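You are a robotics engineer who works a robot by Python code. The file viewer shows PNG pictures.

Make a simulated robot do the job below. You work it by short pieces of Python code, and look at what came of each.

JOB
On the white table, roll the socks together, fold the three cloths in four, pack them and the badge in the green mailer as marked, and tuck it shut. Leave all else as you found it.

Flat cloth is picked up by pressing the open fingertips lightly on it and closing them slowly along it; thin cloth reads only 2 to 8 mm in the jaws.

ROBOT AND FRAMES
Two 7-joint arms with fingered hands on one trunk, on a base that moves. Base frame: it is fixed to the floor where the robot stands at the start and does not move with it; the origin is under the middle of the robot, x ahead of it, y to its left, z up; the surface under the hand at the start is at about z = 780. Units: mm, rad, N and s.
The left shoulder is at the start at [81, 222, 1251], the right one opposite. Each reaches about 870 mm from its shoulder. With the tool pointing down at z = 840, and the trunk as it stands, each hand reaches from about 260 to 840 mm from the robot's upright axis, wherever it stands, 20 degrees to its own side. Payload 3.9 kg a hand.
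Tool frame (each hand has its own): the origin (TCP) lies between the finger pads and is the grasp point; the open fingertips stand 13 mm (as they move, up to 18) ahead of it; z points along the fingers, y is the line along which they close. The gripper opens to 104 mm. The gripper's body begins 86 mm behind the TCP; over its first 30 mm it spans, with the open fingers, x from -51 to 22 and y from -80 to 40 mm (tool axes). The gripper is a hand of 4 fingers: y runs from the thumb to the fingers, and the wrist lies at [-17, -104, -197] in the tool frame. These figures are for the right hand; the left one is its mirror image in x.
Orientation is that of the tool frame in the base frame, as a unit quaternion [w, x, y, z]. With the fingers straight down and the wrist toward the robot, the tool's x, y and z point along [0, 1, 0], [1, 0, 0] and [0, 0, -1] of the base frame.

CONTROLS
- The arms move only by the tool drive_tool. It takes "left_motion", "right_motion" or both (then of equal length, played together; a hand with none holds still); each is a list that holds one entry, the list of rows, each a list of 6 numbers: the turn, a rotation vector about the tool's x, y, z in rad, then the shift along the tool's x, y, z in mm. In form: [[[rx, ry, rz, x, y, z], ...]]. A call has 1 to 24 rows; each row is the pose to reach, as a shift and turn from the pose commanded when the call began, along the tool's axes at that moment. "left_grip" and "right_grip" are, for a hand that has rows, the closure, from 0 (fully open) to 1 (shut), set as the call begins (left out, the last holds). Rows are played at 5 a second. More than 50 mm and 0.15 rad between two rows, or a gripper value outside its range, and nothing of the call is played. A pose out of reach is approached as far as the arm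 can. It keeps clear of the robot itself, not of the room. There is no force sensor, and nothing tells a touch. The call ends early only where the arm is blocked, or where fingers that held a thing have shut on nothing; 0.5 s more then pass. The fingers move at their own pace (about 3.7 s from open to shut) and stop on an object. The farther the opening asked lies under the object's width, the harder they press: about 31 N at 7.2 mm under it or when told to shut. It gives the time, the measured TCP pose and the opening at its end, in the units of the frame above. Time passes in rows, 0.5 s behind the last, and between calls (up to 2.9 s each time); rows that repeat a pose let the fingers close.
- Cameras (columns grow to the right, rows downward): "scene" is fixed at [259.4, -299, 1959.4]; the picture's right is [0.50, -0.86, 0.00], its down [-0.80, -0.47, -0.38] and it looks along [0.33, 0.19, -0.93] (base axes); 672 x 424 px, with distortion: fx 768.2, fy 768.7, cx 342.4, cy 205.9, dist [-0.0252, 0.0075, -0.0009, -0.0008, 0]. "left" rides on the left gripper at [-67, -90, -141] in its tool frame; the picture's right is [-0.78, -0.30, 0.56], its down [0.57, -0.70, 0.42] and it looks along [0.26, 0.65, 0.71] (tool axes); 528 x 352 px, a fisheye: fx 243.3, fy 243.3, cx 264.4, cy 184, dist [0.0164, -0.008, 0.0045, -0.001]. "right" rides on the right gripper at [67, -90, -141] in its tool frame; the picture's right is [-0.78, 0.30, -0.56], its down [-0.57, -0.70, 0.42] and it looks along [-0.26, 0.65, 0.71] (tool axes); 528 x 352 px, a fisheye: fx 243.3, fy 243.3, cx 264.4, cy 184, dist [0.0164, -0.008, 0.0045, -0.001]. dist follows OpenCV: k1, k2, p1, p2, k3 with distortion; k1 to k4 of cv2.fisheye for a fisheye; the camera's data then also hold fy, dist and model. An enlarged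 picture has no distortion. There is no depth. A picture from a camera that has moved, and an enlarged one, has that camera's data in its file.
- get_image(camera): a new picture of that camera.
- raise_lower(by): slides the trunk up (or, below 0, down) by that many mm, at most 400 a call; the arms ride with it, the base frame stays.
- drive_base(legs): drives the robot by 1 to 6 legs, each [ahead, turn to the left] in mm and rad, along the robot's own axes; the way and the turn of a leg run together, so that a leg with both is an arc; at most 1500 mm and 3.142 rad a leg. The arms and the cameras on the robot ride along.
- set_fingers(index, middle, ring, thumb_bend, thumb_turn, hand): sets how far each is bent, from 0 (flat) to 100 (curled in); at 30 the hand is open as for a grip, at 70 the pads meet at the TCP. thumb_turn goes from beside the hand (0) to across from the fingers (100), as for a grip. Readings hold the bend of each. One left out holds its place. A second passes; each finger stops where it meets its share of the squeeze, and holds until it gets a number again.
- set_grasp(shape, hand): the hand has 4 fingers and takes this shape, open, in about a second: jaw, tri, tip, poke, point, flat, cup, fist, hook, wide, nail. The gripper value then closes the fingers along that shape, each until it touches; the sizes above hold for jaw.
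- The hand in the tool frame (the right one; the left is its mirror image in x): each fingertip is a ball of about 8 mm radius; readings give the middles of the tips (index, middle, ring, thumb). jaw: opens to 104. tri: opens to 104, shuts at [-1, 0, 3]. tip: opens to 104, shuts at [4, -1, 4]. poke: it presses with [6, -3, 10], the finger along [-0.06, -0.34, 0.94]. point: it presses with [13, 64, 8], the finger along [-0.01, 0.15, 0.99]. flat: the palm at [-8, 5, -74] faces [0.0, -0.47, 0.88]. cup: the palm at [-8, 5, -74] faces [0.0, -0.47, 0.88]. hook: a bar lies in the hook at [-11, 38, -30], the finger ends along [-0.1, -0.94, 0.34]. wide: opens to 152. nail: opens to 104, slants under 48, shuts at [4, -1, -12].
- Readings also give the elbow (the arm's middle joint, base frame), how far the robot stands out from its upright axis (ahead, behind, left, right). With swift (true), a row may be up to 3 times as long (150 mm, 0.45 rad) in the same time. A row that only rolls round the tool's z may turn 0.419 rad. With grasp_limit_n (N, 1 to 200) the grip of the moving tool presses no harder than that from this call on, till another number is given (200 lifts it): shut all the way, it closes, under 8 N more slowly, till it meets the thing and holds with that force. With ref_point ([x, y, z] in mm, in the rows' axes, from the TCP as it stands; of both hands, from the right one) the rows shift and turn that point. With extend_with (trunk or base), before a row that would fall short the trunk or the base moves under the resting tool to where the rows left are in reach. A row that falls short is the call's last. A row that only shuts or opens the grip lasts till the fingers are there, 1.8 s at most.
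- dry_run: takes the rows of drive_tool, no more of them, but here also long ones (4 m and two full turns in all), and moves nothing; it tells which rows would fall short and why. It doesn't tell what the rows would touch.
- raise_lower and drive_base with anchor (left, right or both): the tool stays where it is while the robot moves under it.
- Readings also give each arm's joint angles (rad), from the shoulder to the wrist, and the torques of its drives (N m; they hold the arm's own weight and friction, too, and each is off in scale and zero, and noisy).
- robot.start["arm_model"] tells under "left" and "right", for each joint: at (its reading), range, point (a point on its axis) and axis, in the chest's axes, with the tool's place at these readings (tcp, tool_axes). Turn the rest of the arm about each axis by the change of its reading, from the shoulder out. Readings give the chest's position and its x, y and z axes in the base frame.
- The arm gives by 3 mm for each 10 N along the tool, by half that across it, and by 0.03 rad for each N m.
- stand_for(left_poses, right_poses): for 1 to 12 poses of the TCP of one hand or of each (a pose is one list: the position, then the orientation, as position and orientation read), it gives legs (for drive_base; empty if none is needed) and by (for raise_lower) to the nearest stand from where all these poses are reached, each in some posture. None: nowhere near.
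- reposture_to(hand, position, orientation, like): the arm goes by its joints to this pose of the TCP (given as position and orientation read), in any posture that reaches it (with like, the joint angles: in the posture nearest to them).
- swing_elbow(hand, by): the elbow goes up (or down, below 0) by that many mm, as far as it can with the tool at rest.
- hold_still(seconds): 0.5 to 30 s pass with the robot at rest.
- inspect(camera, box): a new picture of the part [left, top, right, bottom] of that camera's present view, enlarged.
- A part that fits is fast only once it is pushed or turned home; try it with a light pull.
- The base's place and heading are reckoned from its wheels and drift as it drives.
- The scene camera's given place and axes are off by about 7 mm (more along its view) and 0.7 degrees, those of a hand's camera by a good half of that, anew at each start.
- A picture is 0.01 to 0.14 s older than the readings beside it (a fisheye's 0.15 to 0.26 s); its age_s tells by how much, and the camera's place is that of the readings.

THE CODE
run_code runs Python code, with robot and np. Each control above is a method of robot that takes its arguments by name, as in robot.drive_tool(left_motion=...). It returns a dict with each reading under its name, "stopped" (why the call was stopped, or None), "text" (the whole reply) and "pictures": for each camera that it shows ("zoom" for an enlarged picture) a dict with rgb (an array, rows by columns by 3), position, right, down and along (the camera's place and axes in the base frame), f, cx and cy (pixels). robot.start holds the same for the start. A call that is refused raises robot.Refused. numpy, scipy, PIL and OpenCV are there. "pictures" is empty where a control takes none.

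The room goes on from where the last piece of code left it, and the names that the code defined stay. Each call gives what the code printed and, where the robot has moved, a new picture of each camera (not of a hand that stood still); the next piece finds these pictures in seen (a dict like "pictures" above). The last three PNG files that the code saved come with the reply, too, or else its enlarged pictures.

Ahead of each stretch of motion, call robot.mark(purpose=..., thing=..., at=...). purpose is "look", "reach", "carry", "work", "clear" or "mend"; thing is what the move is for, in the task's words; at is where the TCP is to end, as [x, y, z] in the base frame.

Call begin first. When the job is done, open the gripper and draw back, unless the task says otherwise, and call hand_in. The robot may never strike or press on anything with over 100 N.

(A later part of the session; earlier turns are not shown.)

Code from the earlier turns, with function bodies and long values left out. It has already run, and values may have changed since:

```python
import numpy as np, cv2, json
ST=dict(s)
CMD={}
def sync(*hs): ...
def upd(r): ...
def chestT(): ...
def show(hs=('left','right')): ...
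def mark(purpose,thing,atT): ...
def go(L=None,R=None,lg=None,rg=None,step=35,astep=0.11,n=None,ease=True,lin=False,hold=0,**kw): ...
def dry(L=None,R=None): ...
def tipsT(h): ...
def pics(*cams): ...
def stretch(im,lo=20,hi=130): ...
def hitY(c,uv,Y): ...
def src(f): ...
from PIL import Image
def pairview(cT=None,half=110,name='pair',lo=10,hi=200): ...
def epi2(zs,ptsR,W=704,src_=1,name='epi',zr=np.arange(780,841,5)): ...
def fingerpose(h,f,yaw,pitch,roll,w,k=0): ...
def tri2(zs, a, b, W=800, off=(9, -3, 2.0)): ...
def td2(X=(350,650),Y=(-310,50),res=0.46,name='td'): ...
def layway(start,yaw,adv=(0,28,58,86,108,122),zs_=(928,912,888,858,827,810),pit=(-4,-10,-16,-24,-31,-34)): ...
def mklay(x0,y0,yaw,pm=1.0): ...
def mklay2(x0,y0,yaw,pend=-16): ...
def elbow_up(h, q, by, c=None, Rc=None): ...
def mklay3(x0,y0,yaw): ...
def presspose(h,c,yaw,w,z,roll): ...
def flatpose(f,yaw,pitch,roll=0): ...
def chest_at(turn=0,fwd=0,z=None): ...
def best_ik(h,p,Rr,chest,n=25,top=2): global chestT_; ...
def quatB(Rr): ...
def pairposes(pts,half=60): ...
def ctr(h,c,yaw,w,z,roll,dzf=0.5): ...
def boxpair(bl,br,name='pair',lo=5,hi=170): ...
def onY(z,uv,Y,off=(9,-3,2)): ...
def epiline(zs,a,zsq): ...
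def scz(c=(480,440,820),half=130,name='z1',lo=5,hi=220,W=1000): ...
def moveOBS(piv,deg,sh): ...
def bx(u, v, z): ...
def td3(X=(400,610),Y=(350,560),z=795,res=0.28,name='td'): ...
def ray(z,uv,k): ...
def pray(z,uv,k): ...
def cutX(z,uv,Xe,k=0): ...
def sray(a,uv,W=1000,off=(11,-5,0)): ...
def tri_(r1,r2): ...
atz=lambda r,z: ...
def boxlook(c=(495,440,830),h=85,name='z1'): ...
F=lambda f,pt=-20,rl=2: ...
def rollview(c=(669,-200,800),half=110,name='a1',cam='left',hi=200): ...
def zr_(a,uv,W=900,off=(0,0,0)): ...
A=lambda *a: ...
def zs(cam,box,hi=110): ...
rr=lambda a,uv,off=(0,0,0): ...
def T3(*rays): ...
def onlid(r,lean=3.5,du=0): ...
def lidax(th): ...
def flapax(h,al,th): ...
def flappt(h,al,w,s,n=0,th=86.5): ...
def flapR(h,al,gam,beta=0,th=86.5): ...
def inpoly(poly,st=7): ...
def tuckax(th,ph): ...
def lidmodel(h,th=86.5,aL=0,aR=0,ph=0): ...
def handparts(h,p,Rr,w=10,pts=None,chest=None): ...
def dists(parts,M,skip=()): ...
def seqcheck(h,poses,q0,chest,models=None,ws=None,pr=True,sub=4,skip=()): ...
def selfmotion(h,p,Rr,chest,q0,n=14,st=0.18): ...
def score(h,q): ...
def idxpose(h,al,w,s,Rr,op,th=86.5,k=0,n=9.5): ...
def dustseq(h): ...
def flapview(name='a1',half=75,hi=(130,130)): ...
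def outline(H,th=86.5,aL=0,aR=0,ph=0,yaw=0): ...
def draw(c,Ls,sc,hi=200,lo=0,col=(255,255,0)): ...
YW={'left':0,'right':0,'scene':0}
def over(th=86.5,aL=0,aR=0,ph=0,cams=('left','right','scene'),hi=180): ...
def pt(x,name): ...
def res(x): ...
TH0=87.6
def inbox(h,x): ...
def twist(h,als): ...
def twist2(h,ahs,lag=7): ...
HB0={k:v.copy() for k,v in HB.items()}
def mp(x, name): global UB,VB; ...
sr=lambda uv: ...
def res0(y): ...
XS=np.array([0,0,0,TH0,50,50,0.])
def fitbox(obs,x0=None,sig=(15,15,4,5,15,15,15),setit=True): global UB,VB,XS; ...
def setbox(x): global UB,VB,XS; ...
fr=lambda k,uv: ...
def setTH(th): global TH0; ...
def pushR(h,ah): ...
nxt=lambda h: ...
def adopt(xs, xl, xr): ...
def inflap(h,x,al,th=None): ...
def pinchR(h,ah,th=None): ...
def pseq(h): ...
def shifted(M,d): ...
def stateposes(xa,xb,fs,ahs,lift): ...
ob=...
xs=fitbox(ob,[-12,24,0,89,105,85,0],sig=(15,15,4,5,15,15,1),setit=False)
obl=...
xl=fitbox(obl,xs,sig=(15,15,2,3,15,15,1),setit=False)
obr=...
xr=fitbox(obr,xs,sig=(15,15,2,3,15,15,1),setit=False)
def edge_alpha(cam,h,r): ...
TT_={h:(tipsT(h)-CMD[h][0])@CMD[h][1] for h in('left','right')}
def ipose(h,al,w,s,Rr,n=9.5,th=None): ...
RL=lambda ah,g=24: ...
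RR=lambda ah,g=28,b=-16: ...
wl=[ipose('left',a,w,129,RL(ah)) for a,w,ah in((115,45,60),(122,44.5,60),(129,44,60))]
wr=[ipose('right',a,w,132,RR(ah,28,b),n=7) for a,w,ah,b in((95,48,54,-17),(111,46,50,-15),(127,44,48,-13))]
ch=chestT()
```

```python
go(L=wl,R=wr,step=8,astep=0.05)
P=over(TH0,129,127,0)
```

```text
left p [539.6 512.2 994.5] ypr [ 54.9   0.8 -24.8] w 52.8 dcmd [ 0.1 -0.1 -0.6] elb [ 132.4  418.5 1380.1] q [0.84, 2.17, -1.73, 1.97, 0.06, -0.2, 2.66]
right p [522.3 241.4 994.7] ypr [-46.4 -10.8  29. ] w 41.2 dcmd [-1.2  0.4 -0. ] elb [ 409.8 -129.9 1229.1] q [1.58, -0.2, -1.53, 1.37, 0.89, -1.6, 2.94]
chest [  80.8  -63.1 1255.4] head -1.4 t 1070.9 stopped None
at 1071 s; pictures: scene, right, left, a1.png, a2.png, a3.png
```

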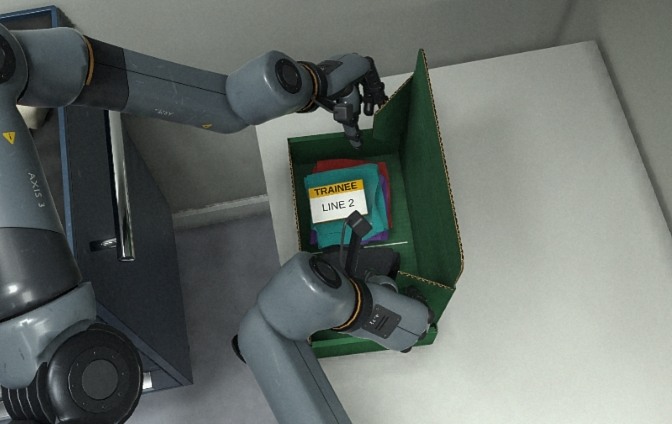

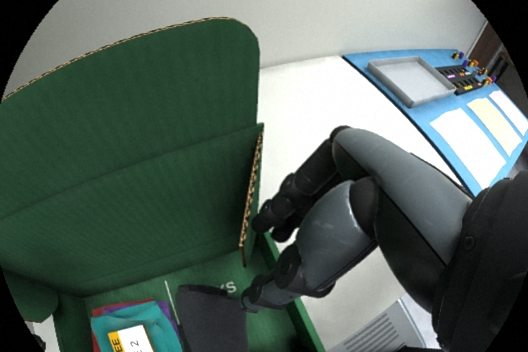

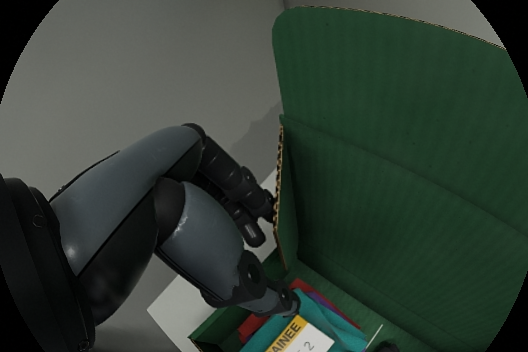

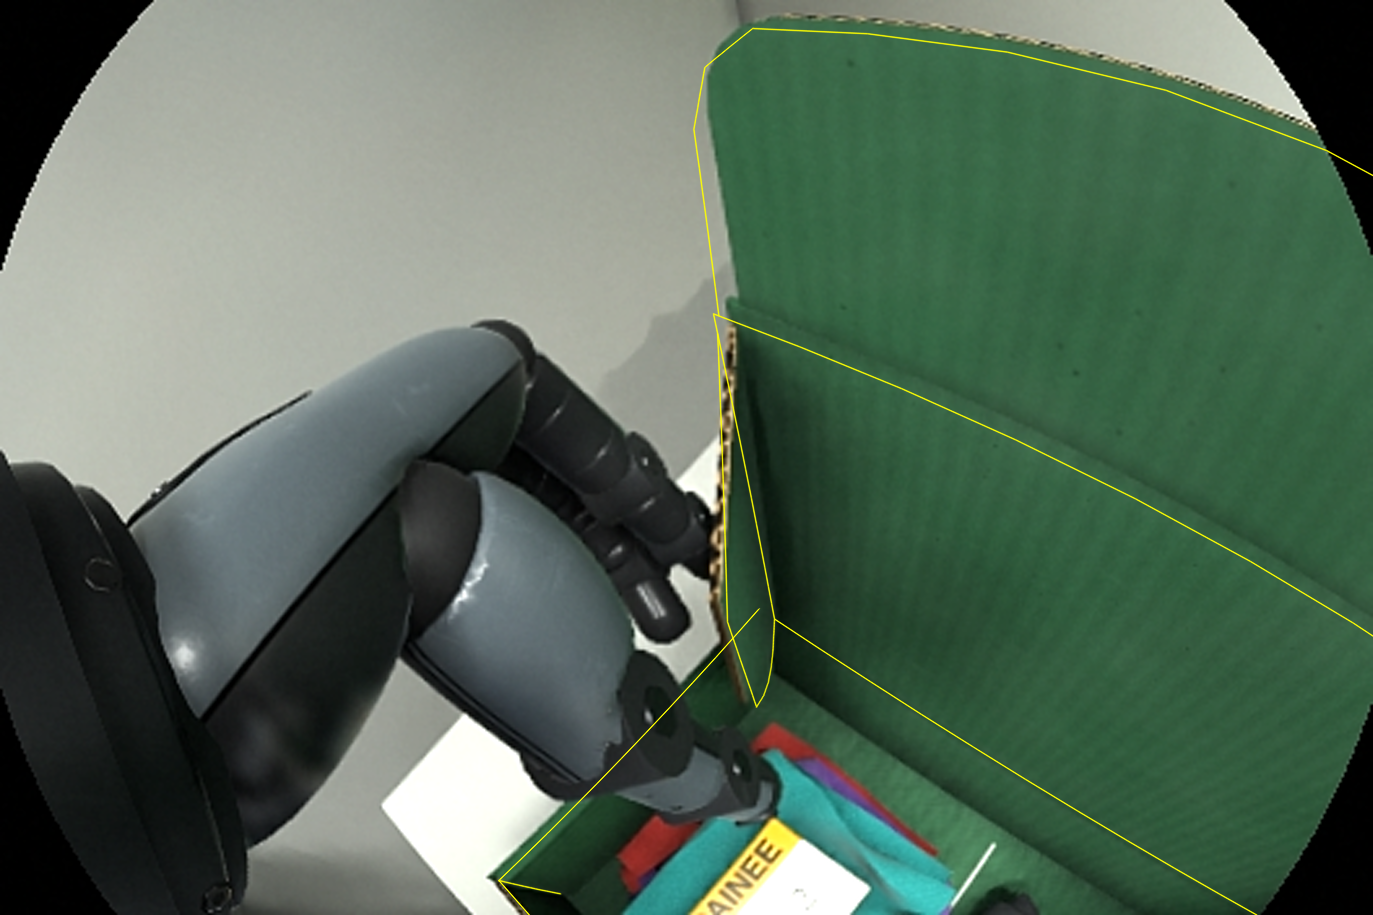

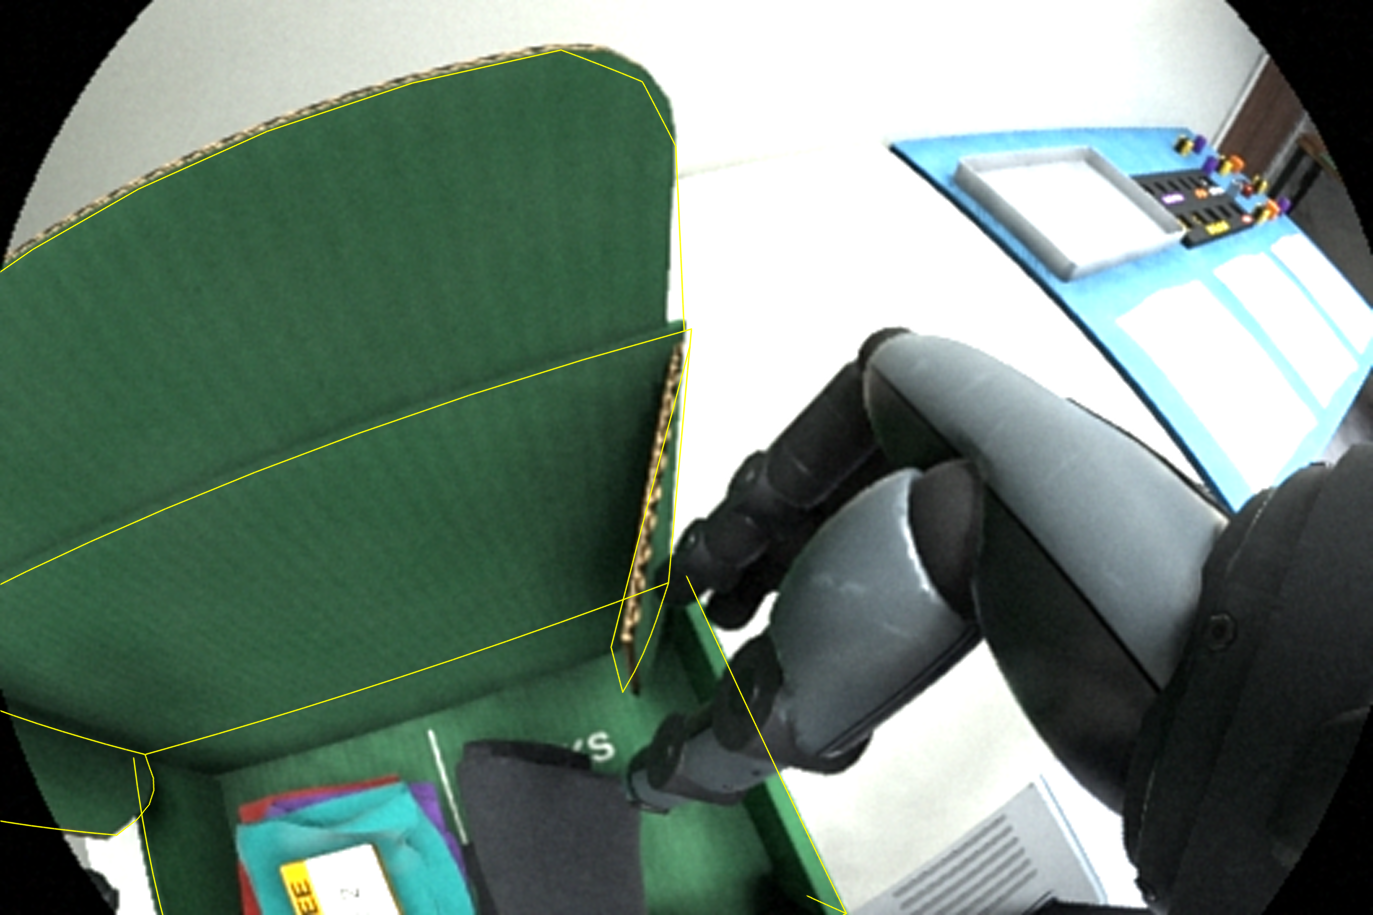

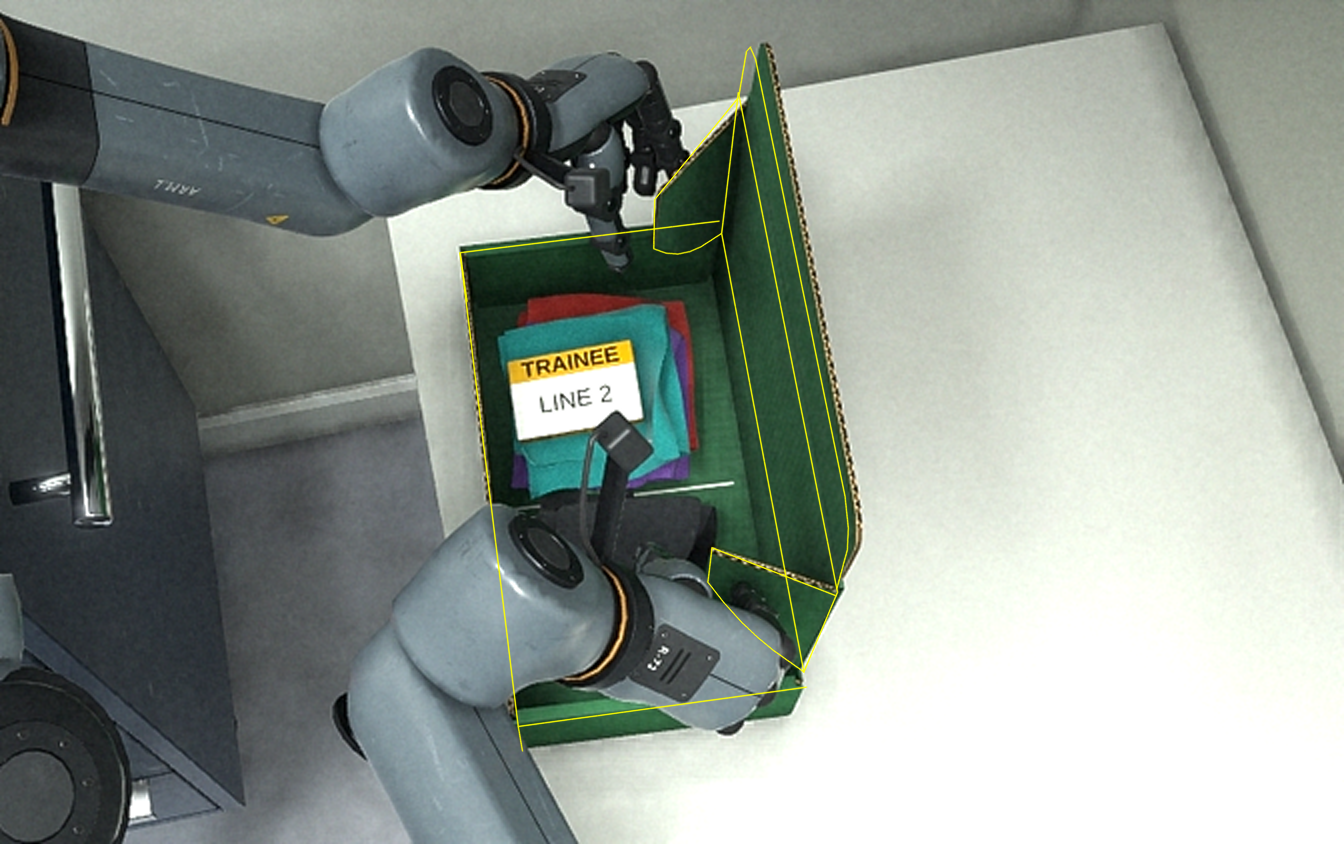

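```python
wl=[ipose('left',a,w,129,RL(ah)) for a,w,ah in((110,45,56),(92,46,52),(72,48,48))]
wr=[ipose('right',a,w,132,RR(ah,28,b),n=7) for a,w,ah,b in((110,46,46,-13),(92,47,44,-13),(70,49,42,-12))]
t=dry(L=wl,R=wr)
if 'every row' in t:
    go(L=wl,R=wr,step=10,astep=0.06)
    P=over(TH0,95,94,0)
```

```text
every row is in reach
left fingertips at the last pose, as now bent (base frame): [[793.0, -47.0, 992.0], [783.0, -27.0, 988.0], [781.0, -9.0, 983.0], [728.0, -28.0, 990.0]]
right fingertips at the last pose, as now bent (base frame): [[497.0, -259.0, 993.0], [481.0, -259.0, 985.0], [463.0, -254.0, 980.0], [483.0, -205.0, 998.0]]
left p [540.7 559.2 994. ] ypr [ 42.7   0.9 -24.7] w 47.1 dcmd [ 0.6 -0.6 -1.1] elb [ 128.8  429.4 1345.9] q [1.41, 2.13, -2.26, 1.66, -0.05, 0.15, 2.5]
right p [515.7 196.5 994.6] ypr [-40.9 -10.   29.2] w 40.7 dcmd [0.2 0.3 0.1] elb [ 436.1 -180.  1242.9] q [1.58, 0.0, -1.59, 1.66, 0.86, -1.57, 2.97]
chest [  81.2  -62.8 1255.7] head -1.4 t 1072.8 stopped None
at 1073 s; pictures: scene, right, left, a1.png, a2.png, a3.png
```

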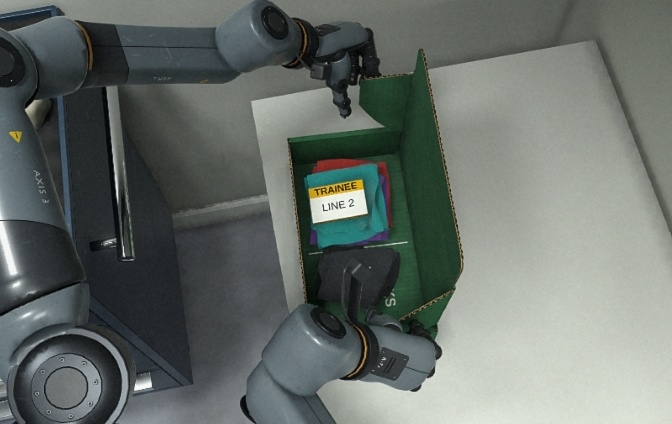

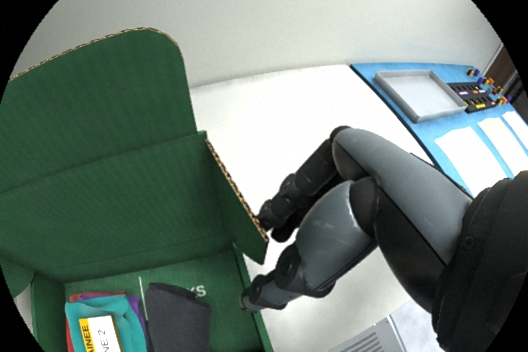

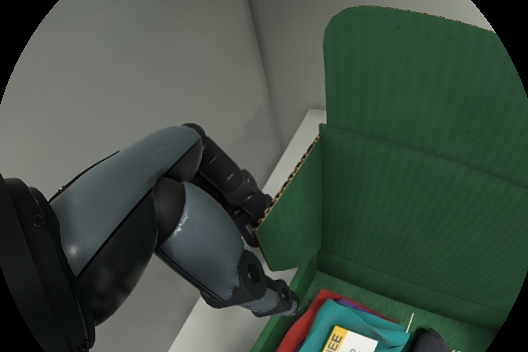

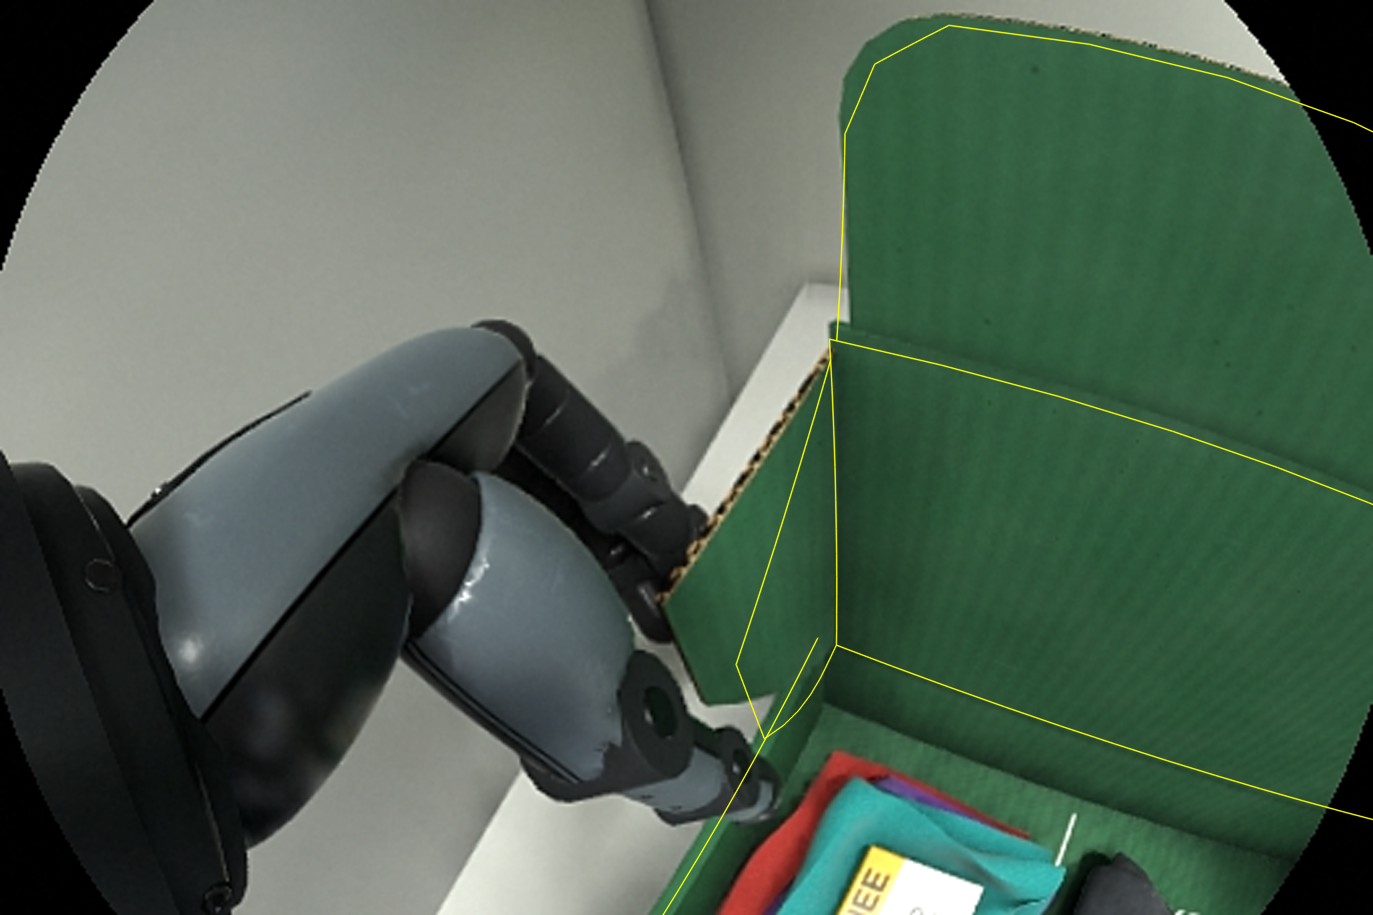

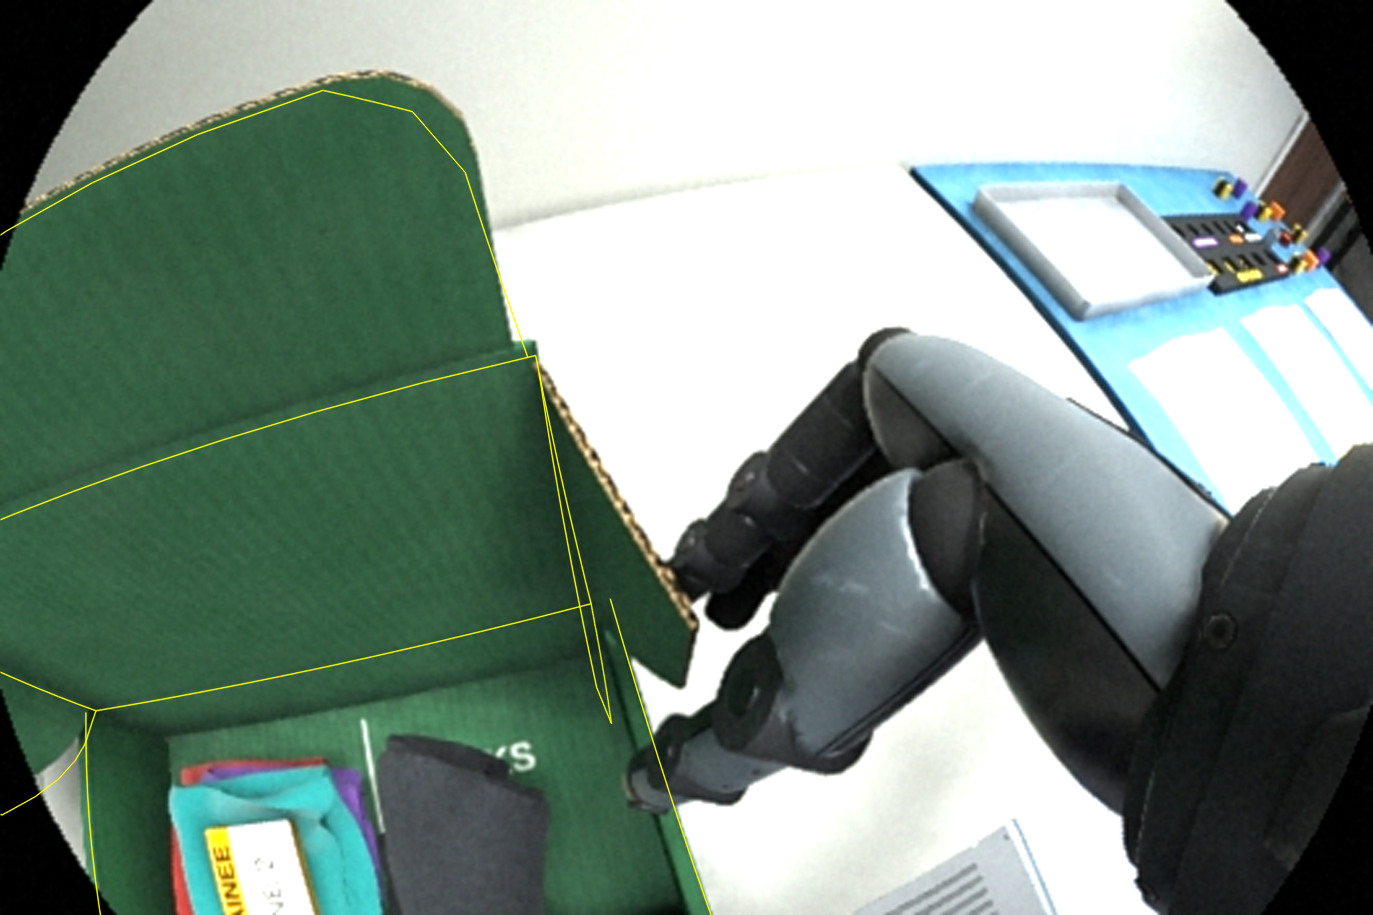

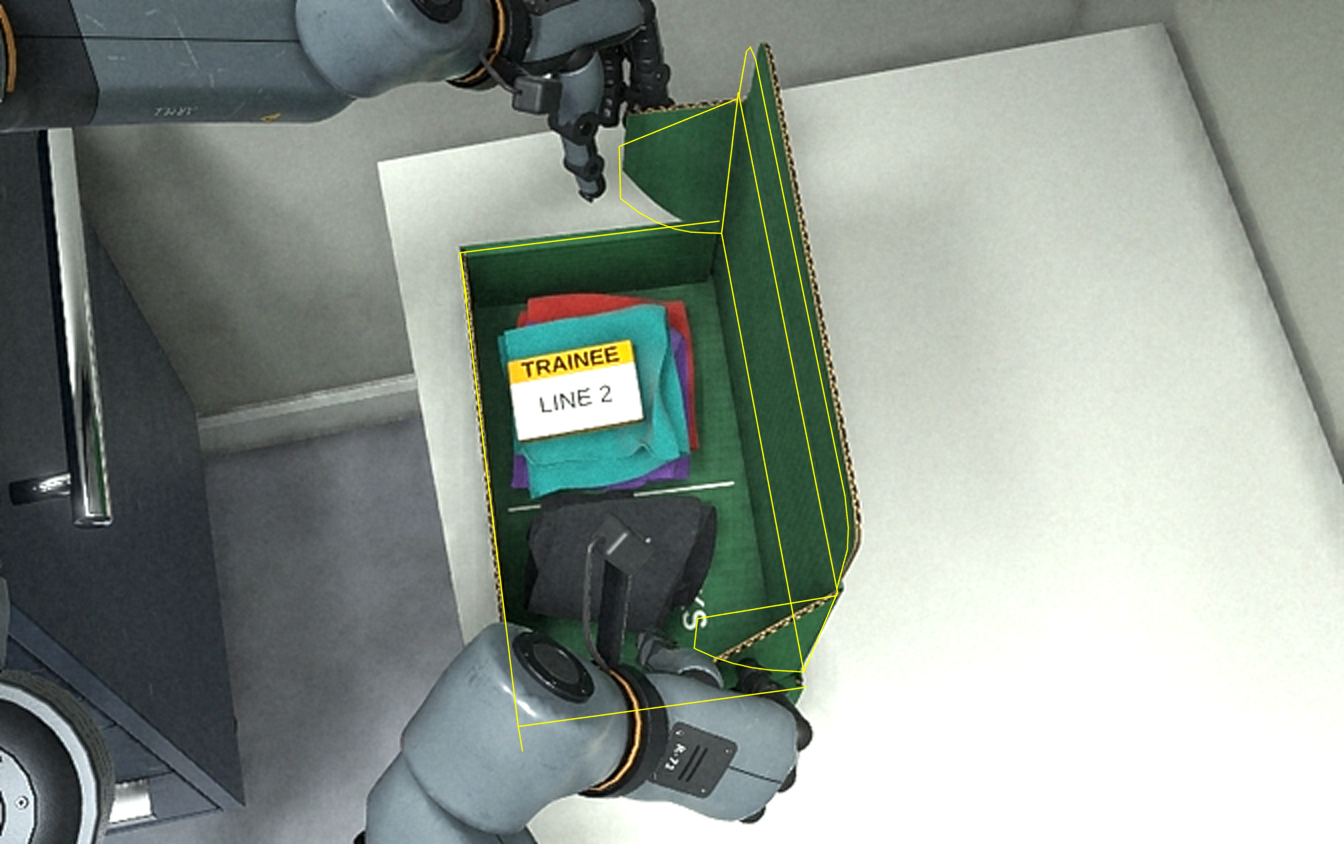

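```python
ob=[('scene',n,sr(uv)) for n,uv in [('Lwallf',(459,248)),('Rcrease',(842,588)),('Ldtop',(626,112)),('Ldlow',(622,168)),('Lnotch',(745,98)),('Llinef',(509,510)),('Llineb',(734,483)),('Lfloorb',(709,280)),('Ltop',(770,48)),('Rwallb',(804,688))]]
xs=fitbox(ob,[-9,24,1,91,75,72,0],sig=(15,15,4,5,15,15,1),setit=False)
obl=[('left',n,fr('left',uv)) for n,uv in [('Lnotch',(831,347)),('Lcrease',(830,322)),('Lside',(840,110)),('Lfloorb',(823,702)),('Ldlow',(702,702)),('Ldtop',(663,601)),('Llineb',(1074,815))]]
xl=fitbox(obl,xs,sig=(15,15,2,3,15,15,1),setit=False)
obr=[('right',n,fr('right',uv)) for n,uv in [('Rnotch',(538,362)),('Rcrease',(535,342)),('Rdtop',(696,626)),('Rdlow',(684,687)),('Lfloorb',(168,738)),('Llineb',(364,720))]]
xr=fitbox(obr,xs,sig=(15,15,2,3,15,15,1),setit=False)
xs[4]=xl[4]; xs[5]=xr[5]; adopt(xs,xl,xr); sync()
for h,a in(('left',XS[4]),('right',XS[5])): print(h,[inflap(h,t,a) for t in tipsT(h)])
za=[robot.inspect(camera=h,box=b)['pictures']['zoom'] for h,b in(('left',[225,175,305,255]),('right',[225,185,305,265]))]
Image.fromarray(np.hstack([cv2.resize(stretch(z['rgb'],0,130),(800,800),interpolation=cv2.INTER_CUBIC) for z in za])).save('a1.png')
zb=[robot.inspect(camera='scene',box=b)['pictures']['zoom'] for b in([340,50,420,110],[390,290,470,350])]
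Image.fromarray(np.hstack([cv2.resize(stretch(z['rgb'],0,110),(800,502),interpolation=cv2.INTER_CUBIC) for z in zb])).save('a2.png')
```

```text
dx dy yaw th aL aR ph [-8.9 23.5  1.  90.9 79.2 72.  -0.1] [('s:Lwallf', 0.3), ('s:Rcrease', 1.6), ('s:Ldtop', 0.9), ('s:Ldlow', 0.8), ('s:Lnotch', 1.5), ('s:Llinef', 0.4), ('s:Llineb', 0.8), ('s:Lfloorb', 0.9), ('s:Ltop', 1.8), ('s:Rwallb', 0.9)]
dx dy yaw th aL aR ph [-13.8  24.3   0.5  91.8  78.8  72.   -0. ] [('l:Lnotch', 1.1), ('l:Lcrease', 0.6), ('l:Lside', 0.8), ('l:Lfloorb', 0.8), ('l:Ldlow', 0.2), ('l:Ldtop', 0.3), ('l:Llineb', 0.1)]
dx dy yaw th aL aR ph [-8.9 23.9  0.9 90.8 79.2 71.5 -0.1] [('r:Rnotch', 0.8), ('r:Rcrease', 0.3), ('r:Rdtop', 0.4), ('r:Rdlow', 0.2), ('r:Lfloorb', 0.7), ('r:Llineb', 1.0)]
[-8.9 23.5  0.8 90.9 78.8 71.5 -0.1] {'right': array([587., 378., 862.]), 'left': array([584., 375., 864.]), 'scene': array([594., 390., 855.])} {'left': 0, 'right': 0, 'scene': np.float64(1.7079941511363081)}
left [[51.0, 127.0, 11.0], [70.0, 122.0, 16.0], [87.0, 117.0, 21.0], [92.0, 123.0, -34.0]]
right [[54.0, 131.0, 6.0], [67.0, 122.0, 16.0], [83.0, 117.0, 20.0], [96.0, 135.0, -31.0]]
at 1073 s; pictures: a1.png, a2.png
```

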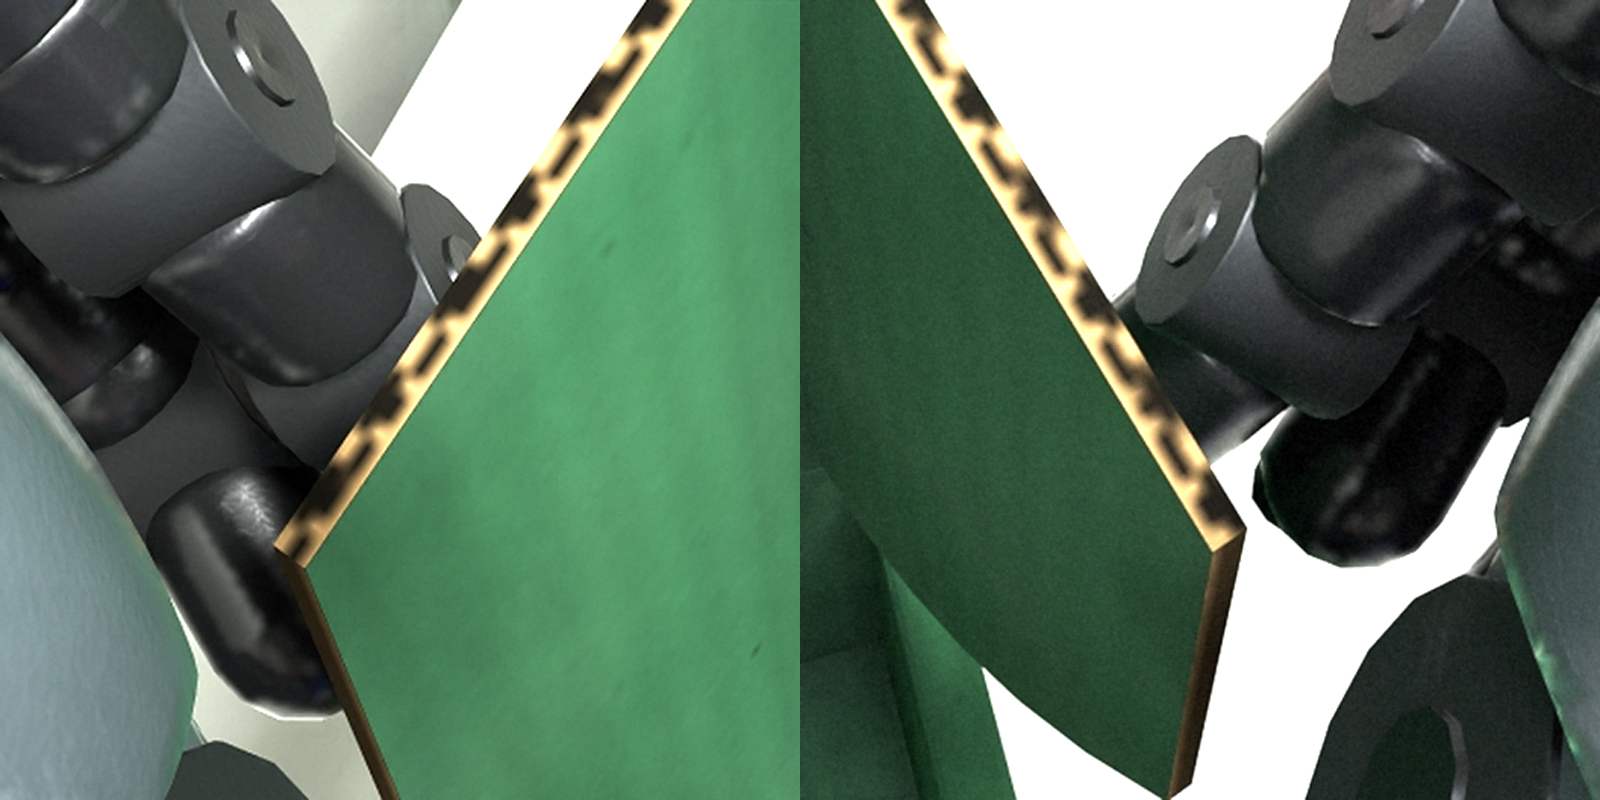

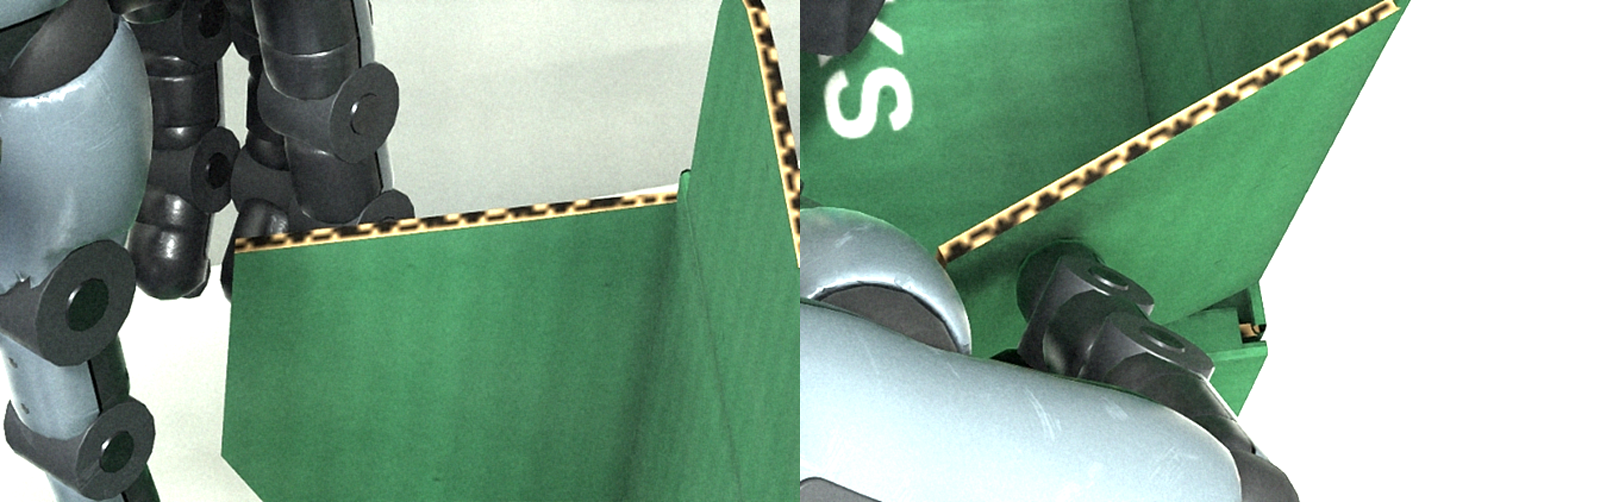

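```python
_hp=handparts
def handparts(h,p,Rr,w=10,pts=None,chest=None):
    if np.isscalar(w): return _hp(h,p,Rr,w,pts,chest)
    a=_hp(h,p,Rr,w[0],pts,chest); b=_hp(h,p,Rr,w[1])
    return [x for x in a if not x[0].startswith('thumb')]+[x for x in b if x[0].startswith('thumb')]
TT_={h:(tipsT(h)-CMD[h][0])@CMD[h][1] for h in('left','right')}; print({h:v.round(0).tolist() for h,v in TT_.items()})
def lowerseq(h):
    if h=='left': O_=[(36,28,0),(26,34,0),(20,38,0),(18,40,0),(18,42,0),(18,42,0)]; w0,s0,n0=51,127,11
    else: O_=[(32,34,-10),(20,40,-6),(12,45,-3),(8,48,0),(8,50,0),(8,50,0)]; w0,s0,n0=53,131,6.5
    St=[(90,90.5),(101,87),(103,75),(103,62),(101,50),(98,41)]
    return [ipose(h,a,w0,s0,flapR(h,*o,th=90),n0,th) for (a,th),o in zip(St,O_)],St
ch=chestT(); W_={}
for h in('left','right'):
    W_[h],St=lowerseq(h); seqcheck(h,W_[h],ST[h+'_joint angles'],ch,[lidmodel(h,th,a,a,0) for a,th in St],[(2,80)]*6)
t=dry(L=W_['left'],R=W_['right'])
```

```text
{'left': [[-7.0, 10.0, 7.0], [11.0, 5.0, 2.0], [29.0, 0.0, 0.0], [4.0, -49.0, 3.0]], 'right': [[7.0, 3.0, 4.0], [-12.0, 6.0, 3.0], [-29.0, 0.0, 0.0], [-7.0, -51.0, 1.0]]}
0 [536. 553. 994.] [ 31.  -0. -28.] err 0 mg 0.06 3 [1.66, 2.1, -2.51, 1.53, 0.09, 0.4, 2.23] {'lid': (39, 'index2'), 'dustL': (3, 'index')}
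1 [527. 546. 989.] [ 21.  -0. -34.] err 0 mg 0.03 3 [1.55, 1.99, -2.54, 1.43, 0.4, 0.68, 1.95] {'lid': (34, 'index2'), 'dustL': (4, 'index')}
2 [503. 548. 974.] [ 15.  -0. -38.] err 0 mg 0.03 3 [1.38, 1.88, -2.54, 1.33, 0.6, 0.91, 1.79] {'lid': (28, 'index2'), 'dustL': (4, 'index')}
3 [481. 551. 952.] [ 13.   0. -40.] err 0 mg 0.03 3 [1.24, 1.81, -2.54, 1.29, 0.74, 1.03, 1.69] {'lid': (24, 'index2'), 'dustL': (4, 'index'), 'tuck': (39, 'index2')}
4 [466. 554. 928.] [ 13.  -0. -42.] err 0 mg 0.03 3 [1.1, 1.72, -2.54, 1.23, 0.89, 1.13, 1.62] {'lid': (25, 'index2'), 'dustL': (4, 'index')}
5 [458. 557. 908.] [ 13.  -0. -42.] err 0 mg 0.03 3 [1.02, 1.65, -2.53, 1.19, 0.98, 1.18, 1.57] {'lid': (26, 'index2'), 'dustL': (4, 'index'), 'box': (27, 'middle')}
0 [513. 212. 993.] [-32.  -8.  34.] err 0 mg 0.05 7 [1.58, 0.03, -1.65, 1.7, 0.72, -1.45, 2.96] {'lid': (32, 'index2'), 'dustR': (0, 'index')}
1 [507. 221. 989.] [-22.  -5.  40.] err 0 mg 0.03 7 [1.58, 0.07, -1.75, 1.75, 0.52, -1.32, 2.97] {'lid': (24, 'index2'), 'dustR': (-2, 'index'), 'tuck': (36, 'index2')}
2 [483. 225. 973.] [-15.  -2.  45.] err 0 mg 0.03 7 [1.45, 0.08, -1.79, 1.78, 0.27, -1.3, 2.97] {'lid': (18, 'index2'), 'dustR': (-2, 'index'), 'tuck': (35, 'index2')}
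3 [460. 227. 950.] [-13.   0.  48.] err 0 mg 0.03 7 [1.31, 0.05, -1.83, 1.75, 0.07, -1.32, 2.97] {'lid': (17, 'index2'), 'dustR': (-2, 'index'), 'tuck': (39, 'index2')}
4 [443. 227. 925.] [-13.  -0.  50.] err 0 mg 0.03 7 [1.17, 0.03, -1.86, 1.7, -0.06, -1.32, 2.97] {'lid': (18, 'index2'), 'dustR': (-1, 'index'), 'box': (34, 'ring')}
5 [434. 225. 905.] [-13.  -0.  50.] err 0 mg 0.03 7 [1.1, 0.01, -1.88, 1.66, -0.12, -1.32, 2.97] {'lid': (20, 'index2'), 'dustR': (-2, 'index'), 'box': (19, 'ring')}
every row is in reach
left fingertips at the last pose, as now bent (base frame): [[724.0, 12.0, 910.0], [728.0, 28.0, 899.0], [734.0, 43.0, 890.0], [680.0, 56.0, 904.0]]
right fingertips at the last pose, as now bent (base frame): [[464.0, -175.0, 907.0], [454.0, -182.0, 894.0], [439.0, -185.0, 882.0], [429.0, -132.0, 898.0]]
at 1073 s; pictures: scene
```

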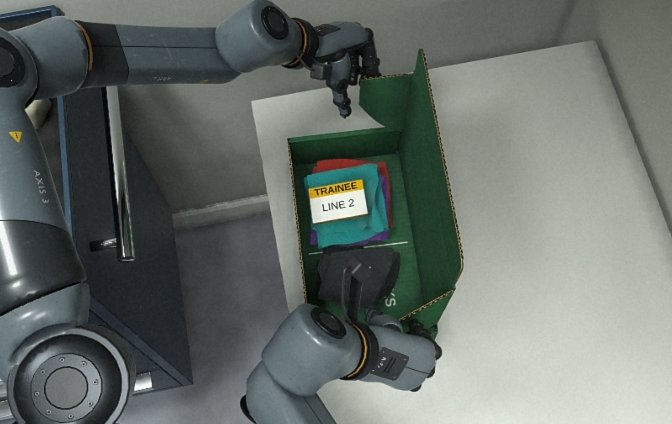

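```python
mark('work','green mailer',W_['right'][-1][0])
go(L=W_['left'][:3],R=W_['right'][:3],step=10,astep=0.07)
P=over(75,103,103,0)
```

```text
left p [502.8 548.1 974.7] ypr [ 14.9   0.  -37.7] w 39.2 dcmd [-0.5 -0.   0.9] elb [ 188.3  436.7 1333. ] q [1.33, 1.9, -2.48, 1.34, 0.58, 0.9, 1.8]
right p [481.8 225.5 972.3] ypr [-15.1  -2.1  44.5] w 40.9 dcmd [-1.   0.3 -0.4] elb [ 429.2 -227.1 1161.9] q [1.28, 0.08, -1.7, 1.76, 0.18, -1.34, 2.81]
chest [  81.2  -63.2 1256.2] head -1.4 t 1075.4 stopped None
at 1075 s; pictures: scene, right, left, a1.png, a2.png, a3.png
```

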